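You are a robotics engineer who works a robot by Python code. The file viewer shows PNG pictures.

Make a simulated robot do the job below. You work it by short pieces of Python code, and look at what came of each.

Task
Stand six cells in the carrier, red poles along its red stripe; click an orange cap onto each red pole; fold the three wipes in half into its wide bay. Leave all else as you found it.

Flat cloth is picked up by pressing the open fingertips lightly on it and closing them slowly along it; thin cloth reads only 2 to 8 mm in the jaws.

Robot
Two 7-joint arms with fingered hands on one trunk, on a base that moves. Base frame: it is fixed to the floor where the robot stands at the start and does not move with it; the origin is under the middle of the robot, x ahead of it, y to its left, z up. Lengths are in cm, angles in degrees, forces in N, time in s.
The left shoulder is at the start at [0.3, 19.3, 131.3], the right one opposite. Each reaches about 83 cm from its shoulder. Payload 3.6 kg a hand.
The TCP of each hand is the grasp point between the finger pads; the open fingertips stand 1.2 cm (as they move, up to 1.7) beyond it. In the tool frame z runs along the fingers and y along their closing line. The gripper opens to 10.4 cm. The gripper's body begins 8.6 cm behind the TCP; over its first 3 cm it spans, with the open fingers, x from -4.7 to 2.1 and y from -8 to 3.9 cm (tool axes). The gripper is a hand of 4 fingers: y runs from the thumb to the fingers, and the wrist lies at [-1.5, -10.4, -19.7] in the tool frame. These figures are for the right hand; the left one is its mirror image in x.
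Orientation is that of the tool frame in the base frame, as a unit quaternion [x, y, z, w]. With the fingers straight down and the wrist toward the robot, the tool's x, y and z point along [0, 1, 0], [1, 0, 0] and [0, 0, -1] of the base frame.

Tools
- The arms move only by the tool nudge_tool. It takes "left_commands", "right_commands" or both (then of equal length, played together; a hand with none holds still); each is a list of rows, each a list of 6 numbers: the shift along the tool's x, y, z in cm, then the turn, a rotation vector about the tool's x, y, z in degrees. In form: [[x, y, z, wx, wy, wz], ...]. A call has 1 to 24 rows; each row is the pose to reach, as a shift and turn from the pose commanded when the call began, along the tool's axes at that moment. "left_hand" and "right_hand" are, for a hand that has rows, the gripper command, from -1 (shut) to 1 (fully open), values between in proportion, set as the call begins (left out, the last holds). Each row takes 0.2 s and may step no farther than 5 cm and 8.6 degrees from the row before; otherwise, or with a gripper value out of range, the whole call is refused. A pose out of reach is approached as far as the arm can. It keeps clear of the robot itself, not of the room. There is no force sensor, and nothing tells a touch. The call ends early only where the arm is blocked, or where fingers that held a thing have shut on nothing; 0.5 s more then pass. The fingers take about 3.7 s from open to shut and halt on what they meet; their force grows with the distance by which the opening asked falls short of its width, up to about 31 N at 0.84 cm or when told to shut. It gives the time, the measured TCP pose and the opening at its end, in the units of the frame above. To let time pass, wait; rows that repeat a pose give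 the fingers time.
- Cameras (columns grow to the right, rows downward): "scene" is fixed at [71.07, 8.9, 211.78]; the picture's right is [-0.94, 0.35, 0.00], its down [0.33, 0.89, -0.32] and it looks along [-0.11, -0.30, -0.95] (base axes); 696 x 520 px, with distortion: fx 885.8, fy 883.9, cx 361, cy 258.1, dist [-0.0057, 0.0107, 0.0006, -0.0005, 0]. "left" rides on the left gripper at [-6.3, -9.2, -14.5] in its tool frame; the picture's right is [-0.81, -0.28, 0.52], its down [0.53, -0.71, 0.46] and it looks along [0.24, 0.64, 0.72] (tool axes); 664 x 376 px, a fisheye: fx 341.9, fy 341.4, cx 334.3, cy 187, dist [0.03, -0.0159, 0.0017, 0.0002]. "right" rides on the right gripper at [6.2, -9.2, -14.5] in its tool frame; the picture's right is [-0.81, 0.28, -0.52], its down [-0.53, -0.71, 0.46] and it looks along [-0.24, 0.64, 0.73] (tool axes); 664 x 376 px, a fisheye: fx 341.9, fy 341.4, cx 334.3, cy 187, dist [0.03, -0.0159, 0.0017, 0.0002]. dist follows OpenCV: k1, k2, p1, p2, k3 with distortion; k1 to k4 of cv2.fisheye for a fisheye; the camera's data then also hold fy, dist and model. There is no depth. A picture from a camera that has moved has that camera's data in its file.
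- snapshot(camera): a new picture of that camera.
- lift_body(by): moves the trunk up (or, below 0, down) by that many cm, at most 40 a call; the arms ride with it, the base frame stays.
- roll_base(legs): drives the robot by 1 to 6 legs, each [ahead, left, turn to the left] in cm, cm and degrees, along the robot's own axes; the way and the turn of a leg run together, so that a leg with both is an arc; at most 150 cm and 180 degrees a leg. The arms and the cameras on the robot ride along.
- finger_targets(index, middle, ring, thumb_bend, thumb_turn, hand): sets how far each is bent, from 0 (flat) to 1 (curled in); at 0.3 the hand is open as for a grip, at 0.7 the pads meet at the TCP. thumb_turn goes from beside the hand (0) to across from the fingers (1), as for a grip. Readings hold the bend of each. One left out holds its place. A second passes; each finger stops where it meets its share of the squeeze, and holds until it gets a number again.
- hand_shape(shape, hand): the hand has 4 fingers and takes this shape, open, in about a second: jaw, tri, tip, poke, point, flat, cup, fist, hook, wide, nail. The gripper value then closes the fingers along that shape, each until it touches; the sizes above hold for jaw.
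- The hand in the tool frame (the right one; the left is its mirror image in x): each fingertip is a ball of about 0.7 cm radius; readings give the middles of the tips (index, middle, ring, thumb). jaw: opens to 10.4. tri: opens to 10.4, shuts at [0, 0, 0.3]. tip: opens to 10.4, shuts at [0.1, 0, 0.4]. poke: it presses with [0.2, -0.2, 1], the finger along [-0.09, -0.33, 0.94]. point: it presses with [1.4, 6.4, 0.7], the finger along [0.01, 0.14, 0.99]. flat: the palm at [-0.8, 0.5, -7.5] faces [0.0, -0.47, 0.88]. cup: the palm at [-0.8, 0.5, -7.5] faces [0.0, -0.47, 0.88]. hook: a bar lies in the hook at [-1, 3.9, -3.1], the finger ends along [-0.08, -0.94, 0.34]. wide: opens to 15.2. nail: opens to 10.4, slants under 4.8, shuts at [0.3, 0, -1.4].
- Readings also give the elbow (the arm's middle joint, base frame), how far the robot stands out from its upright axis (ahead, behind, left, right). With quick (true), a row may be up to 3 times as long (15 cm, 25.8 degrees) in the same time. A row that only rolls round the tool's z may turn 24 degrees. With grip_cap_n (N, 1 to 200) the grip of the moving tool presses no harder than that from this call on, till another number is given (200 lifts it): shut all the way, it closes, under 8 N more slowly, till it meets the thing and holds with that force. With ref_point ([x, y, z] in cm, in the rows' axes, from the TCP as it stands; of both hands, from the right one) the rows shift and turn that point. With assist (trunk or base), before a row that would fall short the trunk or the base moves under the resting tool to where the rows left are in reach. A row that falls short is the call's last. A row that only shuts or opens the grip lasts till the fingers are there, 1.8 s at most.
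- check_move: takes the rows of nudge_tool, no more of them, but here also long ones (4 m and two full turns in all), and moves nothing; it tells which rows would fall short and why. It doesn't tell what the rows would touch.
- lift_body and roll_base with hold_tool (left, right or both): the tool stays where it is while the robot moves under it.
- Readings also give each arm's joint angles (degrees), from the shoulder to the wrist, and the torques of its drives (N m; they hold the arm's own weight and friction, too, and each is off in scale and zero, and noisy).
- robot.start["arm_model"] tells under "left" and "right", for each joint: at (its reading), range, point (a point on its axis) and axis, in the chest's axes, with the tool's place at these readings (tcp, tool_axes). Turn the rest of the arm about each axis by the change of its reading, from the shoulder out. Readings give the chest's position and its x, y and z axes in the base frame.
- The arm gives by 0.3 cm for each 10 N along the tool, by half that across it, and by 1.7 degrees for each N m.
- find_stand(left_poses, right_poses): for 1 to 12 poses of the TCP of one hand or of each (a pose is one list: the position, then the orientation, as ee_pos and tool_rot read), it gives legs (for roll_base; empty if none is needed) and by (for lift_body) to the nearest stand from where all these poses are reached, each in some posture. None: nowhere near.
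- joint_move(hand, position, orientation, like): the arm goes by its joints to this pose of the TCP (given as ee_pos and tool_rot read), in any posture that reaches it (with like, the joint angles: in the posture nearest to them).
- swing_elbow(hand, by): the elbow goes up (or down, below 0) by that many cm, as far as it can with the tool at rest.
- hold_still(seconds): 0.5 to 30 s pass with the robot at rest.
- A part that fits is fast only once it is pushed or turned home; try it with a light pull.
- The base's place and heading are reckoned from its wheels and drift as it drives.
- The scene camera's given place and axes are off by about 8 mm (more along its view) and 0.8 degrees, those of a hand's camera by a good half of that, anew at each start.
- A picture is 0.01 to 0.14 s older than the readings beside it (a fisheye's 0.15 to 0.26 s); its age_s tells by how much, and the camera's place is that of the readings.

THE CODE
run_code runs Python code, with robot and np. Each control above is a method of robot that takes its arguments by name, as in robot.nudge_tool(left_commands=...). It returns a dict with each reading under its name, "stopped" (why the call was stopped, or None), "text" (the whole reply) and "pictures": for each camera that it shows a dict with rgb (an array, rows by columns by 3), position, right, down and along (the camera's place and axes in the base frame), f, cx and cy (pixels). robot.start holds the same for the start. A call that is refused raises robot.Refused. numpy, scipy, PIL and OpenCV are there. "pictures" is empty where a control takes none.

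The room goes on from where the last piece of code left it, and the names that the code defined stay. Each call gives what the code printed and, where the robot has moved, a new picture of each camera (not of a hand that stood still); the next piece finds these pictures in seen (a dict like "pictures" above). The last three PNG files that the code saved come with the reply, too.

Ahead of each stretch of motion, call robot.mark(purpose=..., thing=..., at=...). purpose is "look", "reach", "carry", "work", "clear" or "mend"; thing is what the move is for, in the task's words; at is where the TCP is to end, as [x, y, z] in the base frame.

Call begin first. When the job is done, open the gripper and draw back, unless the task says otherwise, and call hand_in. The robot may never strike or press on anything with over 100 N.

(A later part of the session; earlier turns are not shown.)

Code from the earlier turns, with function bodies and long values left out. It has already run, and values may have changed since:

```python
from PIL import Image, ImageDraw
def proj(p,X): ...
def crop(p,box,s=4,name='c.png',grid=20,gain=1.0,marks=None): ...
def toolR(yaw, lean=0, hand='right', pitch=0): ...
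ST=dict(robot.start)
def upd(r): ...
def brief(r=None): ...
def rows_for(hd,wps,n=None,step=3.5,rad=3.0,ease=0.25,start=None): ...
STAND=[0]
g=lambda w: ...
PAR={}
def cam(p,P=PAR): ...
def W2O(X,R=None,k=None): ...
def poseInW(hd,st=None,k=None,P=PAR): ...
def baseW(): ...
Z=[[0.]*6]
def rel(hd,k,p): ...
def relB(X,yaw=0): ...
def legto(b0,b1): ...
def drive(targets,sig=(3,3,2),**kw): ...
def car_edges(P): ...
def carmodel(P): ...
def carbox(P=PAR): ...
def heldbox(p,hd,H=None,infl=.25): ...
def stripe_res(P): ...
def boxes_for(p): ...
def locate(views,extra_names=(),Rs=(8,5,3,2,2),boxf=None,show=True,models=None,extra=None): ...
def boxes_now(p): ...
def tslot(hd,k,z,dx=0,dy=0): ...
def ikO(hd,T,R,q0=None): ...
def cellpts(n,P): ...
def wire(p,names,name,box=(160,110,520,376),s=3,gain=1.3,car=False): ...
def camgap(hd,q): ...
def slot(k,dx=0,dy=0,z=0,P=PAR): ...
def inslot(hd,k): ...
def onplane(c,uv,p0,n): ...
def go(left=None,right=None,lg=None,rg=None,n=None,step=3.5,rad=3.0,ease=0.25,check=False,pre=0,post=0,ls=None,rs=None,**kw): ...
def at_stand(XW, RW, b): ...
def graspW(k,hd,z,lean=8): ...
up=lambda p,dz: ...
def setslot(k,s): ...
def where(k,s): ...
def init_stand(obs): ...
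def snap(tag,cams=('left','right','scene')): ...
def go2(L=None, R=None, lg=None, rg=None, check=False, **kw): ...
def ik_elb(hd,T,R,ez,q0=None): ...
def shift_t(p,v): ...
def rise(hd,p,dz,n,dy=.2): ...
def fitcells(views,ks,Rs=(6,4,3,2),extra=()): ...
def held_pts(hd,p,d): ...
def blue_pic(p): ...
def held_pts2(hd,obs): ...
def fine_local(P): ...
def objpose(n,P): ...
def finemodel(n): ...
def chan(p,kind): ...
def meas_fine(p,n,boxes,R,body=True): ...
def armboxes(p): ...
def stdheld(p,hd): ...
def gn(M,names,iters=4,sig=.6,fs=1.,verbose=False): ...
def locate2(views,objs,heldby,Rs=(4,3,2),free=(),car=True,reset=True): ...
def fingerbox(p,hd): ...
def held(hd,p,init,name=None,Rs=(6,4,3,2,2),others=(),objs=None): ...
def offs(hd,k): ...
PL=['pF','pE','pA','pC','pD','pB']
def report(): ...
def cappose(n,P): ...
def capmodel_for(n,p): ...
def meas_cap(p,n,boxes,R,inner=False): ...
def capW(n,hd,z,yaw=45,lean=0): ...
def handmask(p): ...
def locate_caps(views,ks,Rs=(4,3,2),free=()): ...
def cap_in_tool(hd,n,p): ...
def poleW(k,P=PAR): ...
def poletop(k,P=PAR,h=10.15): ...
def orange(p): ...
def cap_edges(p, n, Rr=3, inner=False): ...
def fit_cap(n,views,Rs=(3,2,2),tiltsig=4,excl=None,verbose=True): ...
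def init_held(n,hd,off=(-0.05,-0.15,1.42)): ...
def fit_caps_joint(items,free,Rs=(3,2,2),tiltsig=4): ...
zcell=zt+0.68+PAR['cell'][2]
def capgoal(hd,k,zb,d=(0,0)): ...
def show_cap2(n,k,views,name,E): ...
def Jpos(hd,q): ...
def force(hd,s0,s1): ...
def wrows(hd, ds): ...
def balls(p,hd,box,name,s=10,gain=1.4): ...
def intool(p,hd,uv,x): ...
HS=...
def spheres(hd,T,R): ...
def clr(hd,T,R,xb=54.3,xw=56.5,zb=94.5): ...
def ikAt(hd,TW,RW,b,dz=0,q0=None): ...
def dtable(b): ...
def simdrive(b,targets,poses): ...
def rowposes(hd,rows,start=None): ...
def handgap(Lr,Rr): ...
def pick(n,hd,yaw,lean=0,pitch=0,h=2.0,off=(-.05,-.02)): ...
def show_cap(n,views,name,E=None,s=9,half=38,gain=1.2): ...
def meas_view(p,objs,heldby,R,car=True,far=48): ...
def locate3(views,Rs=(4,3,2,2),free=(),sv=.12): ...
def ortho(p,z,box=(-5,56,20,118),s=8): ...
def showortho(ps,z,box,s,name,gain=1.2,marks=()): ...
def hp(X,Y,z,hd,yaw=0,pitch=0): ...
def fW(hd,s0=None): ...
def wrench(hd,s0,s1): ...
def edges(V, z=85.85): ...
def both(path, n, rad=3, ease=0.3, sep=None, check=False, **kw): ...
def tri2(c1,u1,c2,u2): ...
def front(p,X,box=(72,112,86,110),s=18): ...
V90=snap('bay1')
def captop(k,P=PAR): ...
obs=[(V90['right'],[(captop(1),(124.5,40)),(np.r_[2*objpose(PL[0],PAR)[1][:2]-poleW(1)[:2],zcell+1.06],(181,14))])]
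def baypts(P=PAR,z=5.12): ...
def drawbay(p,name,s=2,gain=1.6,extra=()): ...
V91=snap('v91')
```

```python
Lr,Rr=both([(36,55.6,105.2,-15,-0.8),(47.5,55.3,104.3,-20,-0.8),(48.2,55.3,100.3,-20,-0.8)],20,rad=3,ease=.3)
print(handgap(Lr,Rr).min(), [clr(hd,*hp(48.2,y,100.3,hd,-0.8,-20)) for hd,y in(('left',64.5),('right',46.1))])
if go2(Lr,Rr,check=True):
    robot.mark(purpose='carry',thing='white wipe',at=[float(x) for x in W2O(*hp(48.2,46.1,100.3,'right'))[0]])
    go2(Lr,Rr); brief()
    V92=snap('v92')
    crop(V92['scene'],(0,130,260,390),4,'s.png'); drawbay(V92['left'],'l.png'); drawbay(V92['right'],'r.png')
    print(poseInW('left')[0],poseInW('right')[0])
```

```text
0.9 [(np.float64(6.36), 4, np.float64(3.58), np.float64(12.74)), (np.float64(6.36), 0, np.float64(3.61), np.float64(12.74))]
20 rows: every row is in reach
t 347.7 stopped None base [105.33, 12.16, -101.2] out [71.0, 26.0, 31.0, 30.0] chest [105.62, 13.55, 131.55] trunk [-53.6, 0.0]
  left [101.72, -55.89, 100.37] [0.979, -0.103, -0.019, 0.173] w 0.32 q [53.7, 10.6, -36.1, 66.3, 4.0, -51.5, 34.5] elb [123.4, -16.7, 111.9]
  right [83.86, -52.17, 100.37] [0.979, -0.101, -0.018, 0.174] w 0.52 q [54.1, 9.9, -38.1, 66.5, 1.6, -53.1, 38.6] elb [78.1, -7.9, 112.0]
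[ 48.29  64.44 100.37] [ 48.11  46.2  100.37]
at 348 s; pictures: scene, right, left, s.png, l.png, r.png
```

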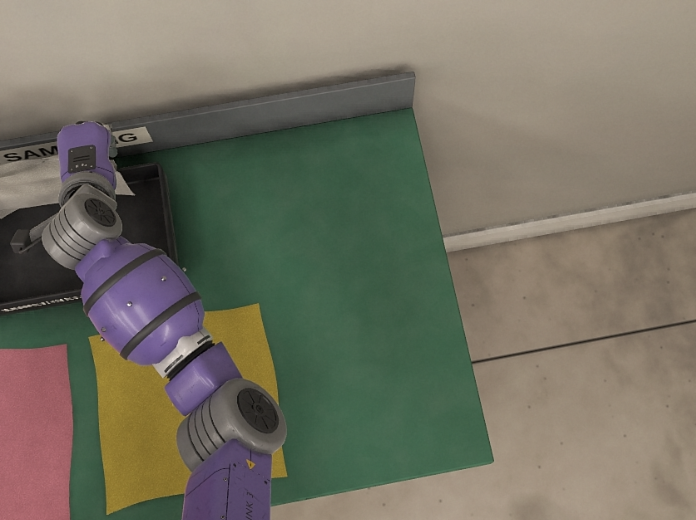

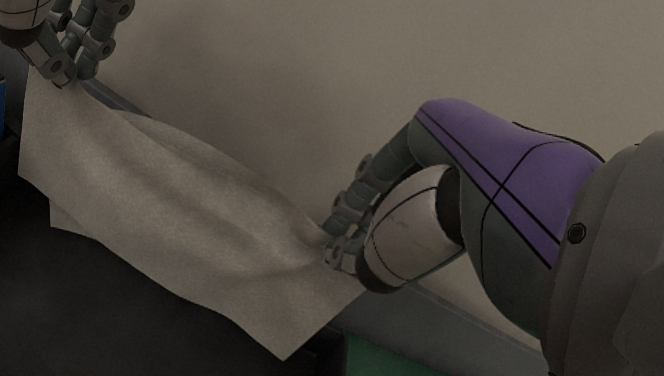

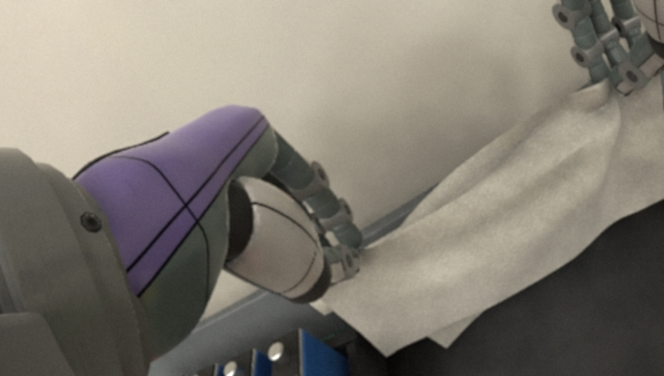

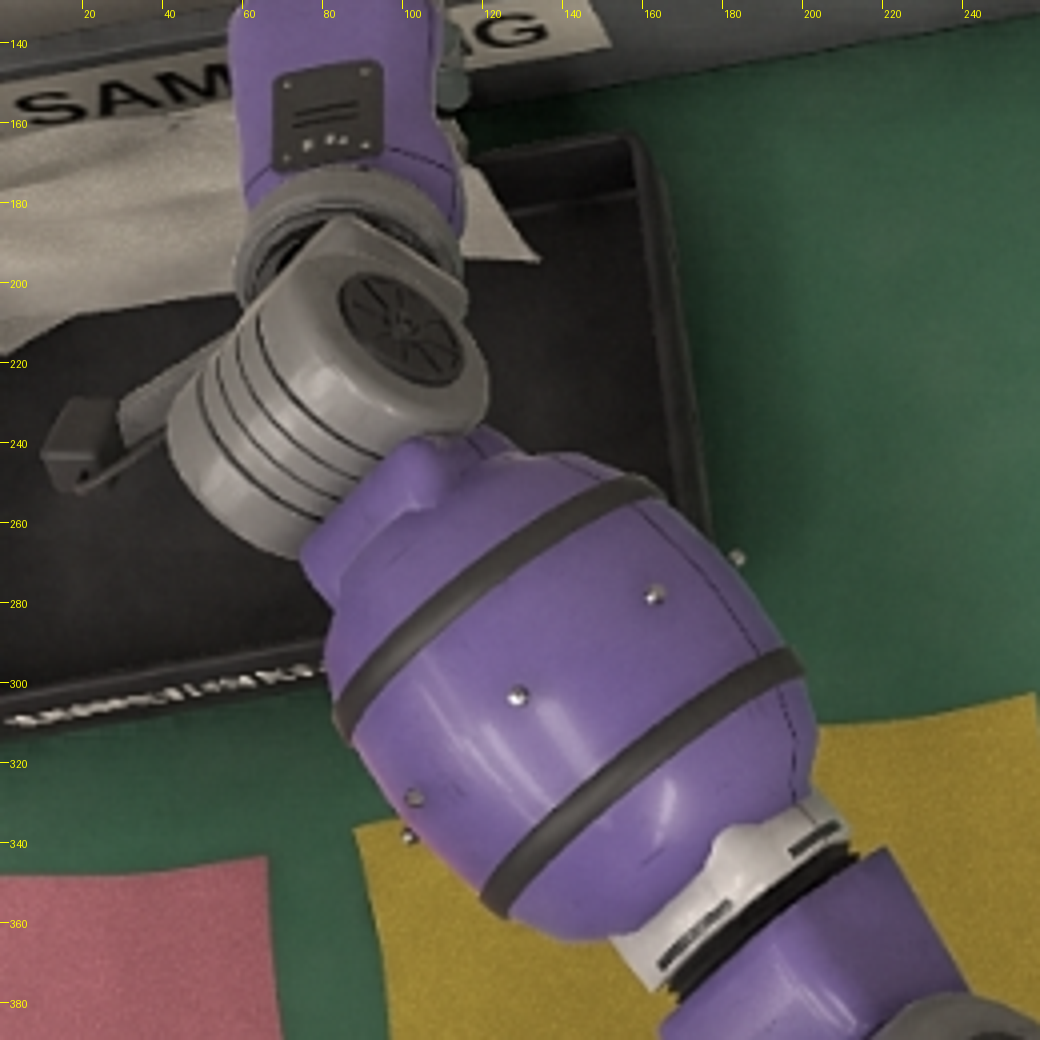

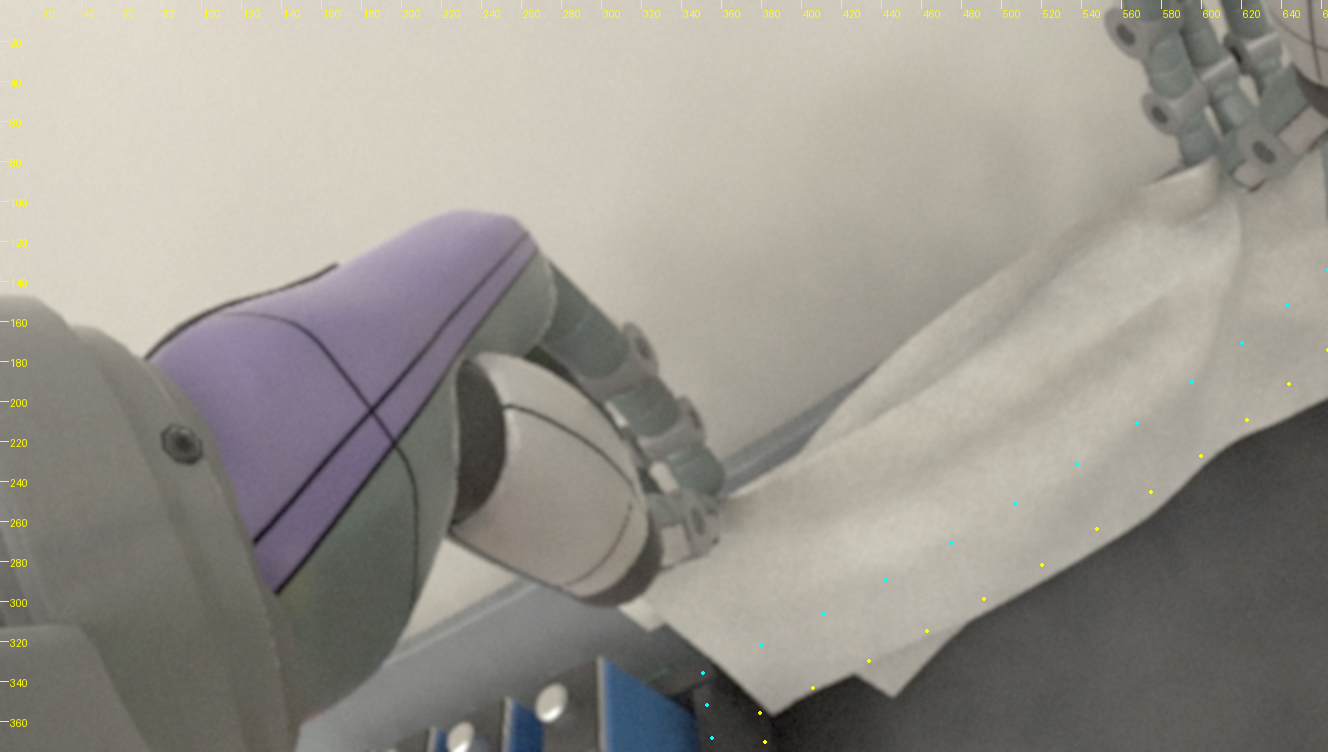

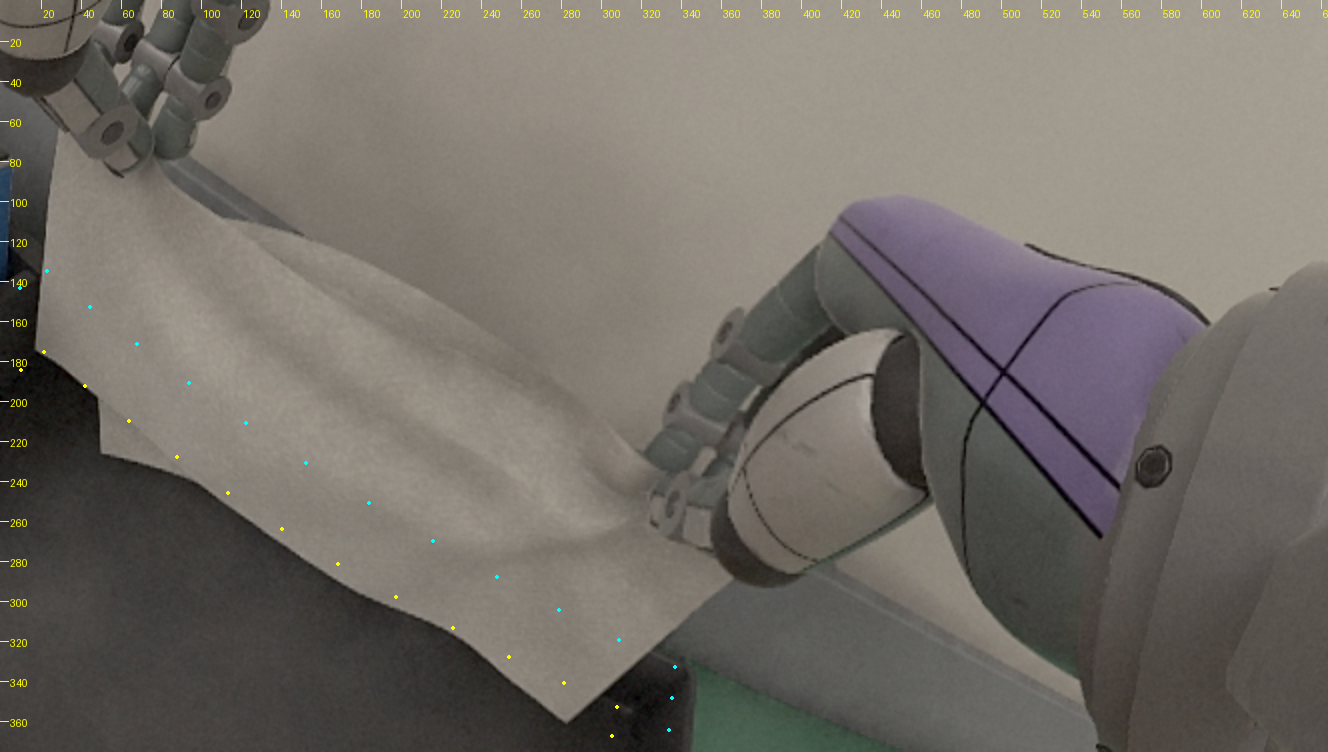

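```python
cl,cr,cs=cam(V92['left']),cam(V92['right']),cam(V92['scene'])
print('near left',tri2(cl,(386,357),cr,(17.5,175)))
print('far left',tri2(cl,(446,348),cr,(50,226)))
print('near right',tri2(cr,(283,361),cs,(134.5,194.5)))
print('kink',tri2(cl,(578,258),cr,(178,296)))
```

```text
near left (array([47.8, 67.6, 89.8]), np.float64(0.0))
far left (array([47.5, 63.6, 87.6]), np.float64(0.04))
near right (array([46.8, 43.3, 88.7]), np.float64(0.03))
kink (array([46.7, 52.4, 90.3]), np.float64(0.14))
at 348 s; pictures: none, as the robot has not moved
```

```python
print(HS.round(1))
def rimclr(hd,T,R):
    C,r=spheres(hd,T,R); d=np.hypot(np.maximum(np.maximum(C[:,0]-33.8,32.9-C[:,0]),0),np.maximum(C[:,2]-90.9,0))-r
    dc=np.hypot(np.maximum(71.0-C[:,1],0),np.maximum(C[:,2]-97.6,0))-r
    return round(d.min(),2),int(d.argmin()),round(dc.min(),2)
for pt_ in(-25,-20,-12,0):
    print(pt_,[rimclr('left',*hp(X,64.2,z,'left',-0.8,pt_)) for X,z in((38,90.2),(38,89.5),(38.5,89.5),(37.5,90.5))])
print(ST['left_fingertips'] if 'left_fingertips' in ST else [k for k in ST])
```

```text
[[  0.8   2.4   0.4   0.8]
 [  0.9   3.2  -0.8   0.9]
 [  1.    3.9  -3.    1. ]
 [  1.    3.   -7.4   1.4]
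 [ -0.9   2.4   0.4   0.8]
 [ -0.9   3.6  -0.7   0.9]
 [ -1.    5.   -2.9   1. ]
 [ -1.1   4.2  -5.    1. ]
 [ -1.1   3.3  -7.4   1.4]
 [ -2.5  -0.8  -5.5   0.8]
 [ -2.6  -0.2  -3.7   0.9]
 [ -2.8   2.4  -3.4   1. ]
 [ -3.    2.6  -5.5   1. ]
 [ -3.1   2.8  -7.8   1.5]
 [ -3.2   0.  -10.    1.5]
 [ -3.2   2.4 -10.    1.5]
 [ -3.2  -3.  -11.5   1.5]
 [  0.   -2.5   0.3   0.8]
 [  0.   -3.5  -1.5   1. ]
 [  0.3  -4.5  -6.    2. ]
 [ -1.5 -10.4 -19.7   5. ]
 [ -1.3  -5.  -14.    3.8]
 [  6.2  -9.2 -14.5   2.5]]
-25 [(np.float64(-0.61), 18, np.float64(2.29)), (np.float64(-0.61), 18, np.float64(2.1)), (np.float64(-0.11), 18, np.float64(2.1)), (np.float64(-1.0), 18, np.float64(2.37))]
-20 [(np.float64(-0.6), 18, np.float64(2.3)), (np.float64(-0.6), 18, np.float64(2.2)), (np.float64(-0.1), 18, np.float64(2.2)), (np.float64(-1.0), 18, np.float64(2.39))]
-12 [(np.float64(-0.53), 18, np.float64(2.3)), (np.float64(-0.54), 18, np.float64(2.22)), (np.float64(-0.04), 18, np.float64(2.22)), (np.float64(-0.66), 18, np.float64(2.38))]
0 [(np.float64(0.06), 18, np.float64(2.26)), (np.float64(-0.29), 18, np.float64(2.24)), (np.float64(0.2), 18, np.float64(2.24)), (np.float64(0.12), 18, np.float64(2.3))]
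[[-0.7, 0.87, 0.46], [1.1, 0.71, 0.32], [2.74, 0.28, 0.06], [-0.1, -0.3, 0.04]]
at 348 s; pictures: none, as the robot has not moved
```

```python
Lr,Rr=both([(48.0,55.1,98.0,-20,-0.8),(44.3,55.0,95.0,-20,-0.8),(40.5,55.0,92.0,-20,-0.8),(38.3,55.0,90.1,-20,-0.8)],18,rad=2,ease=.25)
if go2(Lr,Rr,check=True):
    robot.mark(purpose='work',thing='white wipe',at=[float(x) for x in W2O(*hp(38.3,45.9,90.1,'right'))[0]])
    go2(Lr,Rr); brief()
    V93=snap('v93')
    crop(V93['scene'],(0,130,260,390),4,'s.png'); drawbay(V93['left'],'l.png'); drawbay(V93['right'],'r.png')
    print(poseInW('left')[0],poseInW('right')[0])
```

```text
18 rows: every row is in reach
t 351.9 stopped None base [105.33, 12.16, -101.2] out [61.0, 26.0, 33.0, 33.0] chest [105.61, 13.55, 131.55] trunk [-53.6, 0.0]
  left [103.35, -46.19, 90.09] [0.979, -0.103, -0.019, 0.173] w 0.32 q [32.9, 15.1, -37.0, 82.5, -9.1, -49.0, 44.4] elb [127.4, -8.6, 104.9]
  right [85.47, -42.35, 90.04] [0.979, -0.106, -0.018, 0.173] w 0.52 q [33.5, 15.4, -39.5, 82.9, -11.5, -51.3, 49.4] elb [76.9, 1.1, 105.0]
[38.46 64.15 90.09] [38.16 45.87 90.04]
at 352 s; pictures: scene, right, left, s.png, l.png, r.png
```

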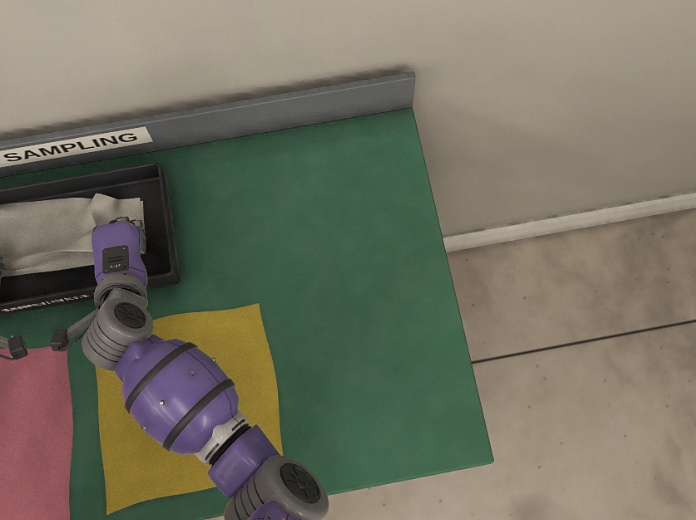

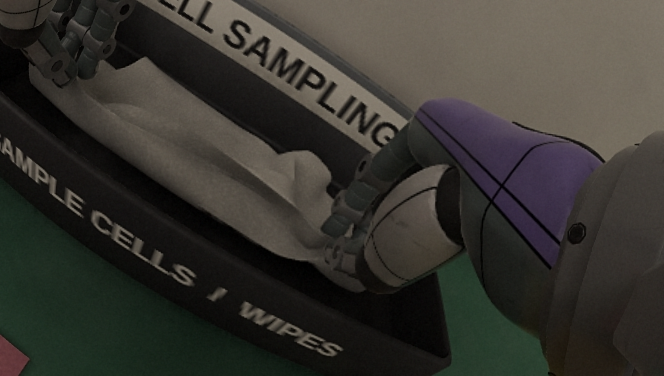

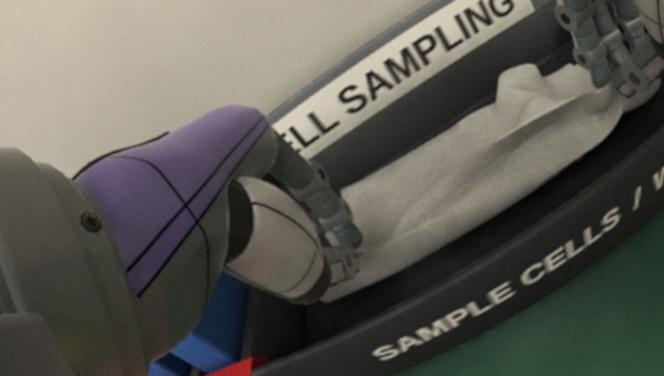

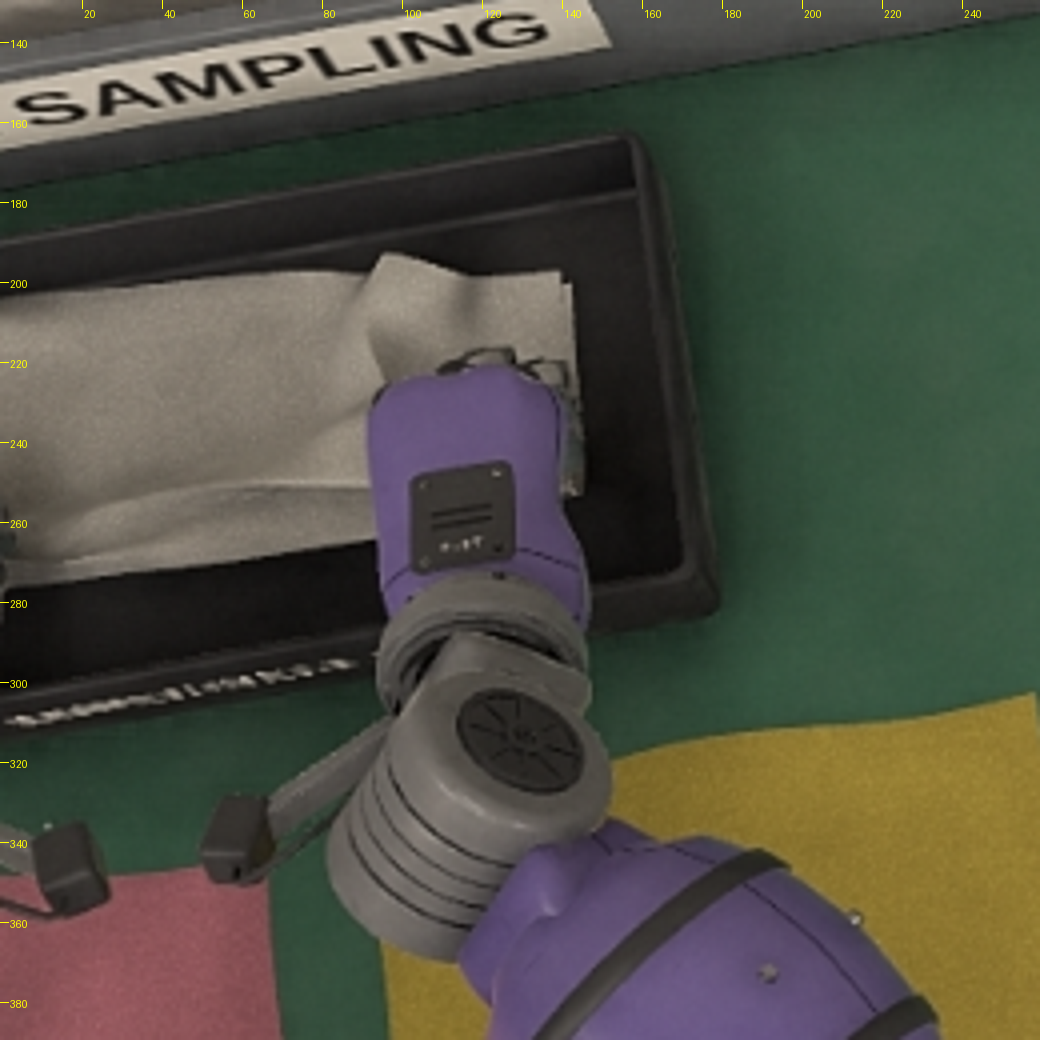

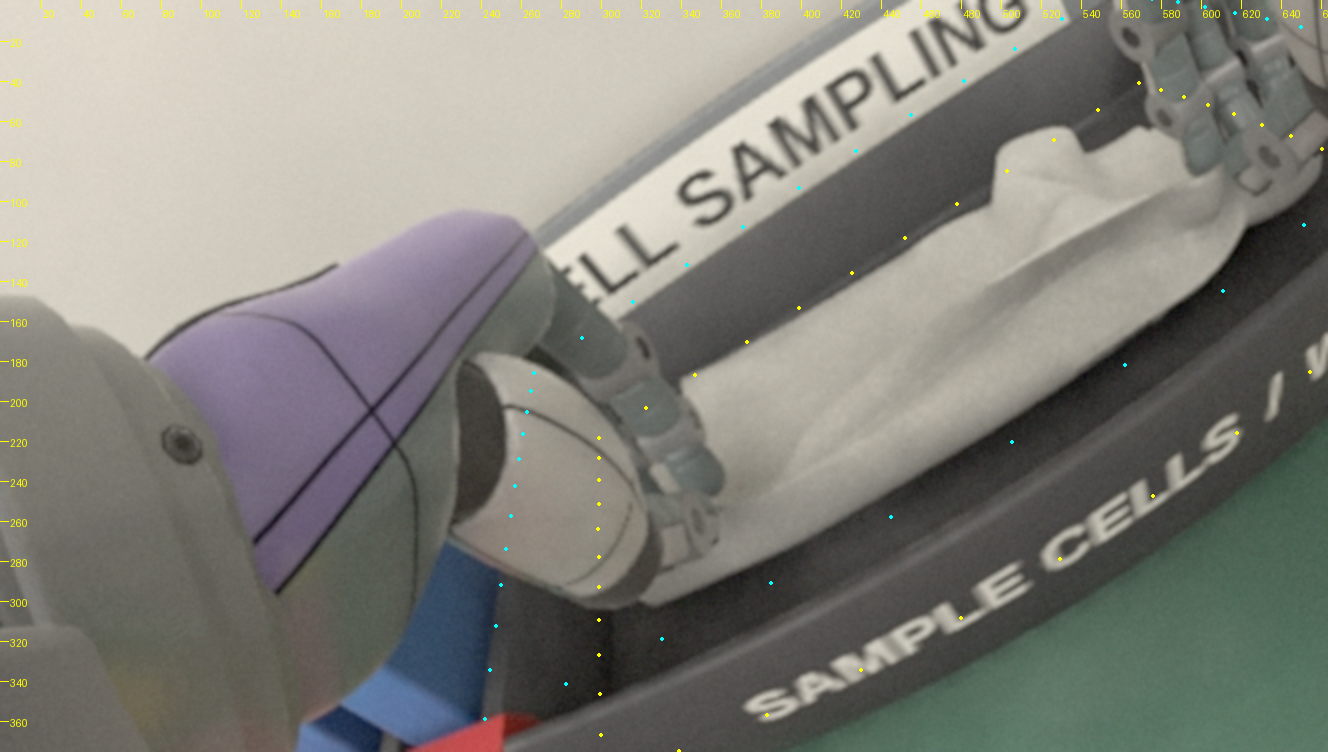

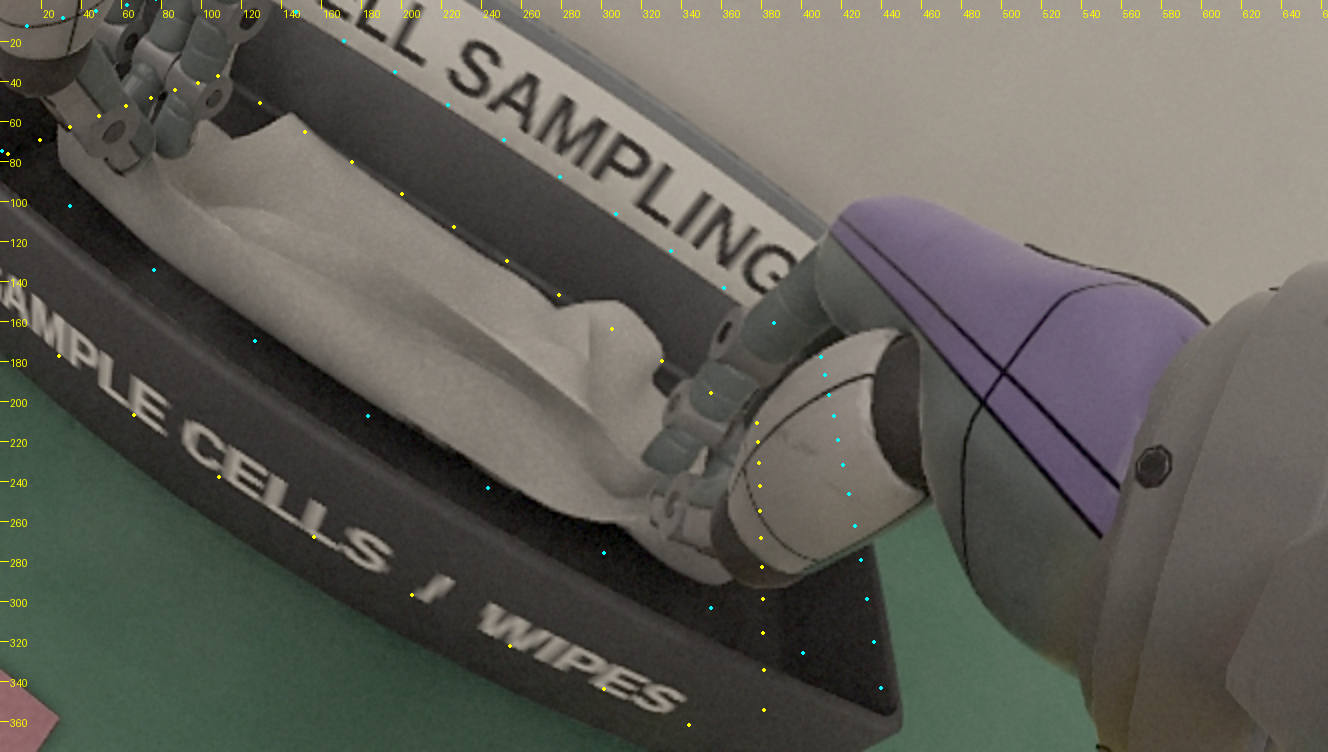

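```python
robot.mark(purpose='clear',thing='white wipe',at=[float(x) for x in W2O(*hp(29,46.5,101,'right'))[0]])
Lr,Rr=both([(38.1,55.0,94.5,-20,-0.8),(36,55.2,98.5,-14,-0.8),(29,55.8,101.5,-4,-0.8)],15,rad=2,ease=.35)
Lr,Rr=Z*4+Lr,Z*4+Rr
if go2(Lr,Rr,check=True):
    go2(Lr,Rr,lg=g(2.0),rg=g(2.0)); brief()
    V94=snap('v94')
    showortho([V94['left'],V94['right']],87.0,(30,54,36,74),18,'o.png',gain=1.3)
    crop(V94['scene'],(0,130,260,390),4,'s.png')
```

```text
19 rows: every row is in reach
t 356.8 stopped None base [105.33, 12.16, -101.2] out [54.0, 26.0, 36.0, 35.0] chest [105.62, 13.6, 131.58] trunk [-53.6, 0.0]
  left [105.93, -37.26, 101.46] [0.994, -0.104, 0.0, 0.037] w 2.12 q [36.5, 20.4, -32.9, 112.0, 10.6, -91.0, 36.2] elb [130.1, -10.5, 106.7]
  right [88.03, -33.35, 101.51] [0.994, -0.103, -0.004, 0.035] w 2.08 q [37.9, 18.9, -36.2, 111.8, 8.7, -92.9, 40.3] elb [74.6, -0.3, 106.9]
at 357 s; pictures: scene, right, left, o.png, s.png
```

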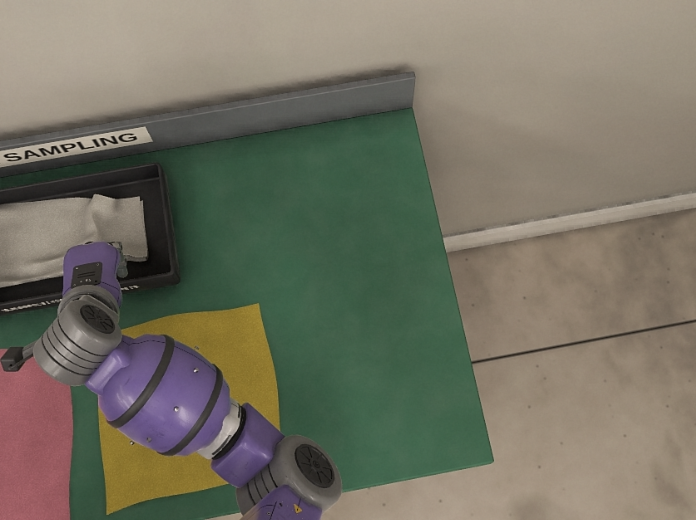

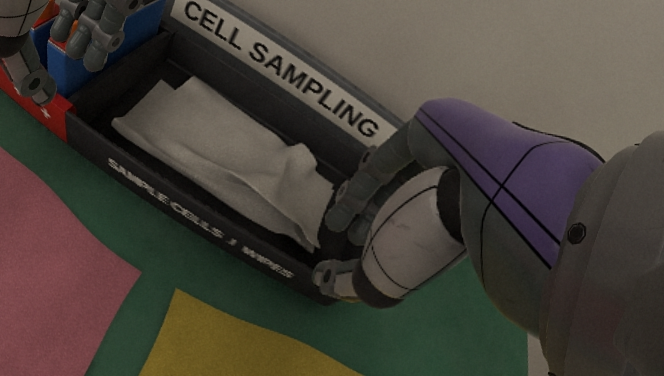

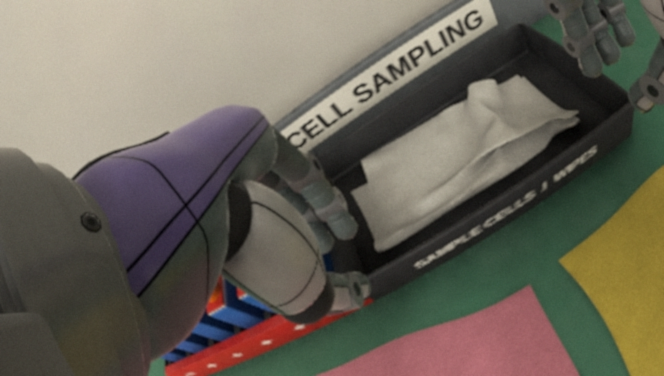

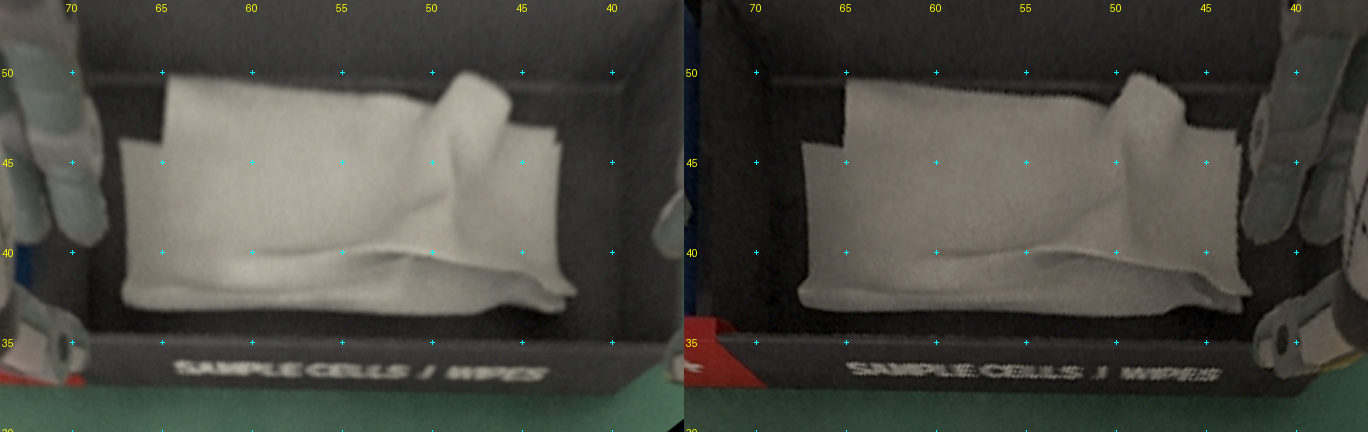

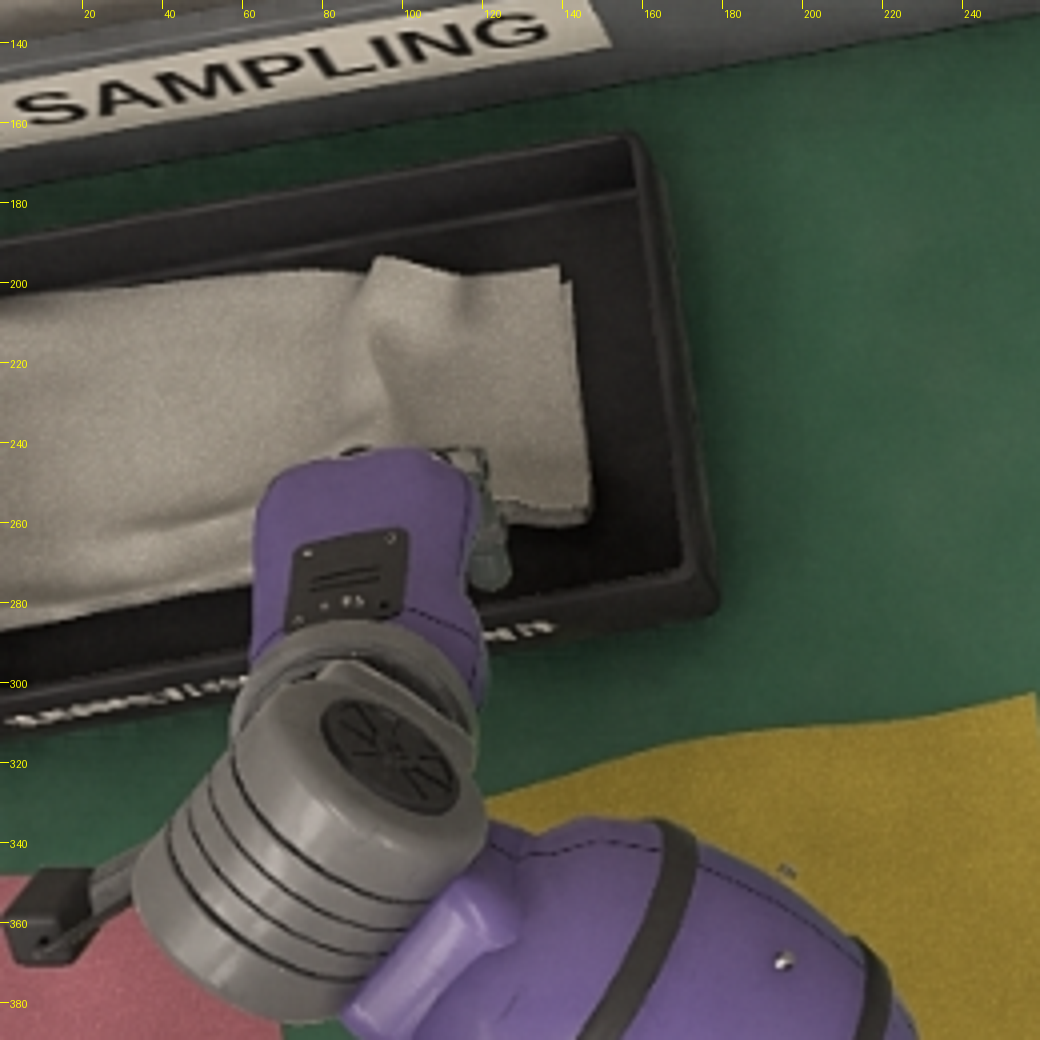

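```python
crop(V94['left'],(340,55,600,265),5,'l.png',gain=1.0); crop(V94['right'],(95,60,355,270),5,'r.png',gain=1.7)
```

```text
at 357 s; pictures: l.png, r.png
```

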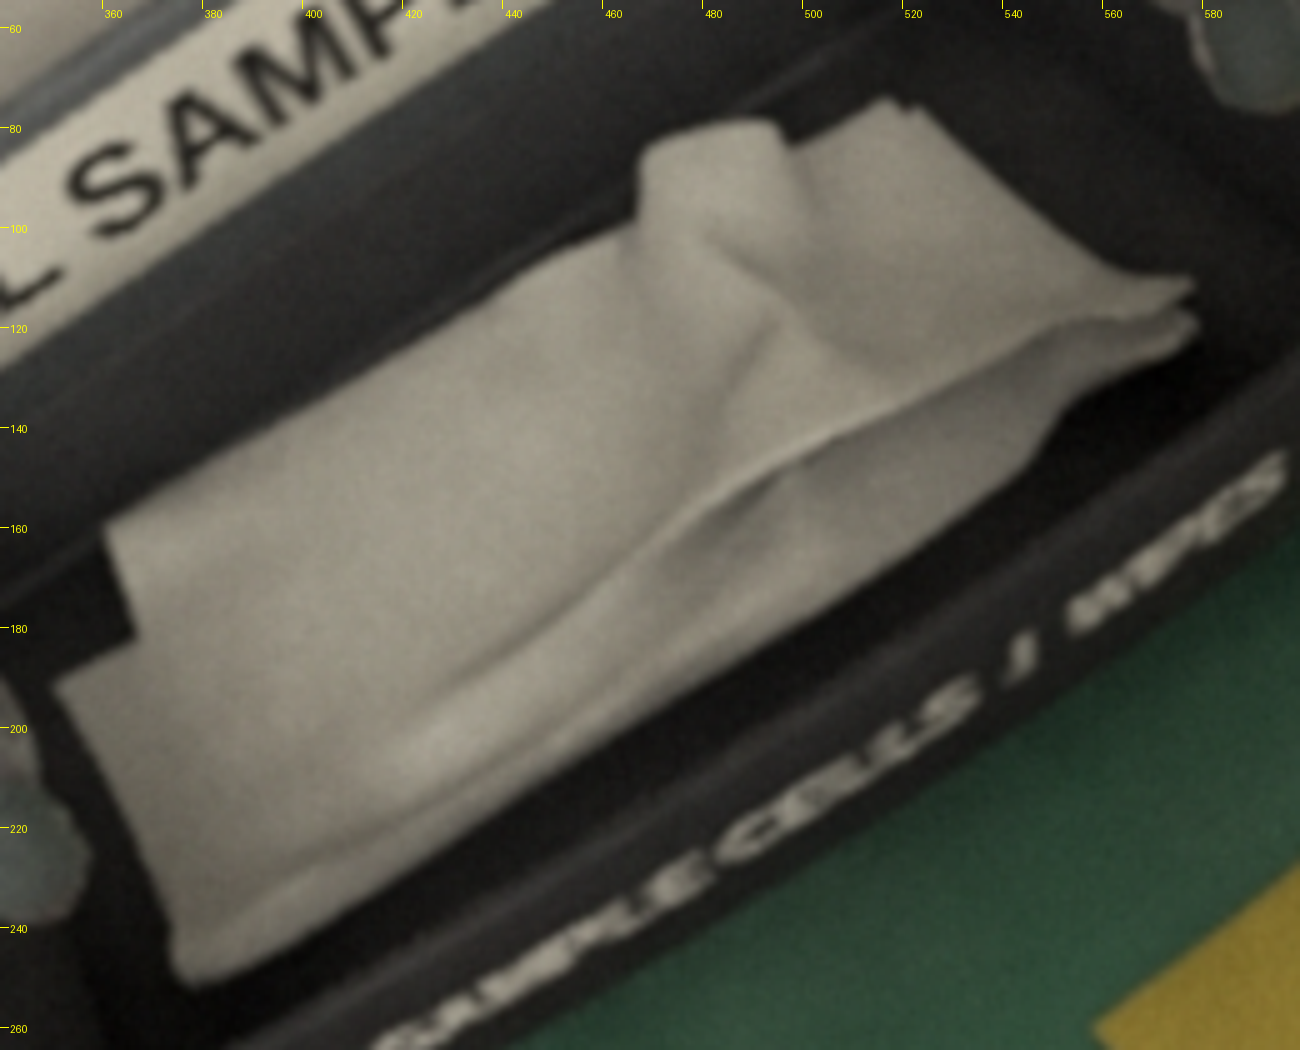

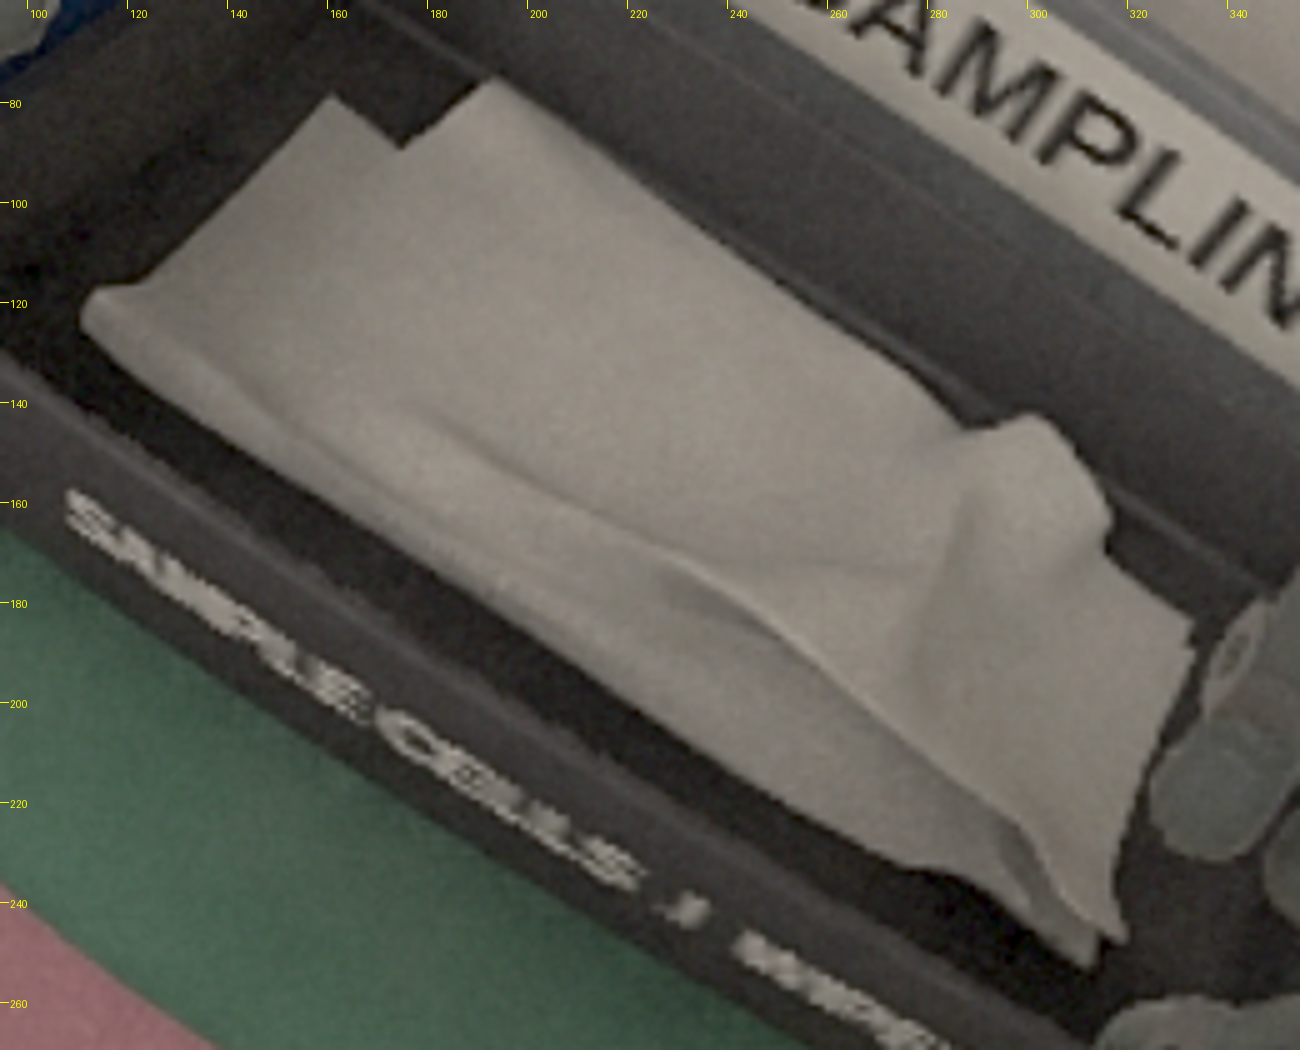

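```python
def tippose(P,hd,yaw,pitch,tip):
    R=toolR(yaw,0,hd,pitch); return np.array(P,float)-R@np.array(tip,float),R
tipL=[-1.4,6.4,0.7]
A=tippose((47.5,61.3,96.5),'left',15,5,tipL); B=tippose((48.2,61.3,87.9),'left',15,5,tipL); print(A[0],B[0],B[1].round(2))
Lr=rows_for('left',[W2O(*A),W2O(*B)],14,rad=3,ease=.3)
Rr=rows_for('right',[W2O(*hp(23,47,101.5,'right',-0.8,-2))],8)
print(handgap(Lr,Rr)); go2(Lr,Rr,check=True)
print(ikAt('left',*B,baseW()))
print([ (j['range']) for j in robot.start['arm_model']['left']['joints']] if 'joints' in robot.start['arm_model']['left'] else robot.start['arm_model']['left'])
```

```text
[41.04 61.02 97.76] [41.74 61.02 89.16] [[-0.26  0.96 -0.08]
 [ 0.97  0.26 -0.02]
 [ 0.   -0.09 -1.  ]]
[0.7 0.8 1.9 4.1 5.5 4.9 5.7 6.7 6.9 6.9 6.8 6.7 6.7 6.7]
14 rows: every row is in reach
(array([ 56.,  -1., -36.,  45.,   3., -65.,  46.]), np.float64(0.0), np.float64(57.7), array([  7.,  72., 113.]), (np.float64(-5.8), np.float64(7.5)))
{'at': [85.81, 15.33, -82.15, 97.84, -136.27, 89.85, -100.63], 'range': [[-66.0, 170.0], [-23.0, 147.0], [-147.0, 147.0], [2.0, 144.0], [-164.0, 164.0], [-115.0, 115.0], [-172.0, 172.0]], 'point': [[2.0, 12.46, 0.0], [2.0, 19.26, 0.0], [11.0, 21.73, -0.66], [32.8, 24.72, -1.85], [36.95, 16.05, -0.85], [39.64, -3.19, 1.6], [43.44, -3.18, -2.37]], 'axis': [[0.0, -1.0, 0.0], [0.073, 0.0, 0.9973], [-0.9619, -0.2643, 0.0704], [-0.0363, -0.1316, -0.9906], [-0.1373, 0.9825, -0.1255], [0.7104, 0.186, 0.6787], [-0.6906, -0.0014, 0.7232]], 'slides': [False, False, False, False, False, False, False], 'tcp': [52.31, -4.67, -16.77], 'tool_axes': [[-0.0021, 1.0, 0.0], [0.9932, 0.002, 0.1163], [0.1163, 0.0003, -0.9932]]}
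at 357 s; pictures: scene
```

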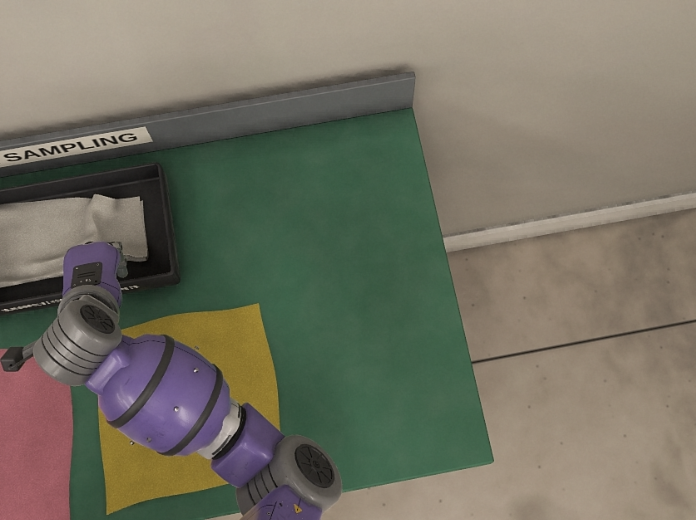

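```python
robot.mark(purpose='mend',thing='white wipe',at=[float(x) for x in W2O(*B)[0]])
upd(robot.hand_shape(shape='point',hand='left')); print(ST['left_fingertips'])
Lr=rows_for('left',[W2O(*A),W2O(*B)],15,rad=3,ease=.3)
Rr=rows_for('right',[W2O(*hp(23,47,101.5,'right',-0.8,-2))],8)
go2(Lr,Rr); brief(); S0=dict(ST)
T,R=poseInW('left'); print((T+np.array(ST['left_fingertips'])@R.T).round(2))
V95=snap('v95',('left','right'))
crop(V95['left'],(0,0,664,376),2,'l.png',gain=1.2); crop(V95['right'],(60,0,392,250),4,'r.png',gain=1.7)
```

```text
[[-1.44, 6.53, -0.24], [0.91, -0.66, -5.57], [2.49, -1.08, -5.65], [-1.92, 3.24, -2.67]]
t 361.8 stopped None base [105.33, 12.16, -101.2] out [68.0, 26.0, 26.0, 36.0] chest [105.61, 13.53, 131.53] trunk [-53.6, 0.0]
  left [99.55, -48.65, 89.16] [0.998, 0.031, -0.001, -0.046] w 9.6 q [56.5, -0.6, -38.4, 45.8, 5.5, -65.9, 46.7] elb [117.1, -16.5, 112.9]
  right [89.55, -27.71, 101.55] [0.994, -0.104, -0.001, 0.018] w 2.08 q [33.3, 20.8, -37.9, 123.3, 7.8, -100.6, 43.9] elb [74.1, 2.1, 105.7]
[[48.09 61.15 88.57]
 [41.18 61.81 94.9 ]
 [40.53 63.29 95.56]
 [45.32 60.04 91.56]]
at 362 s; pictures: scene, right, left, l.png, r.png
```

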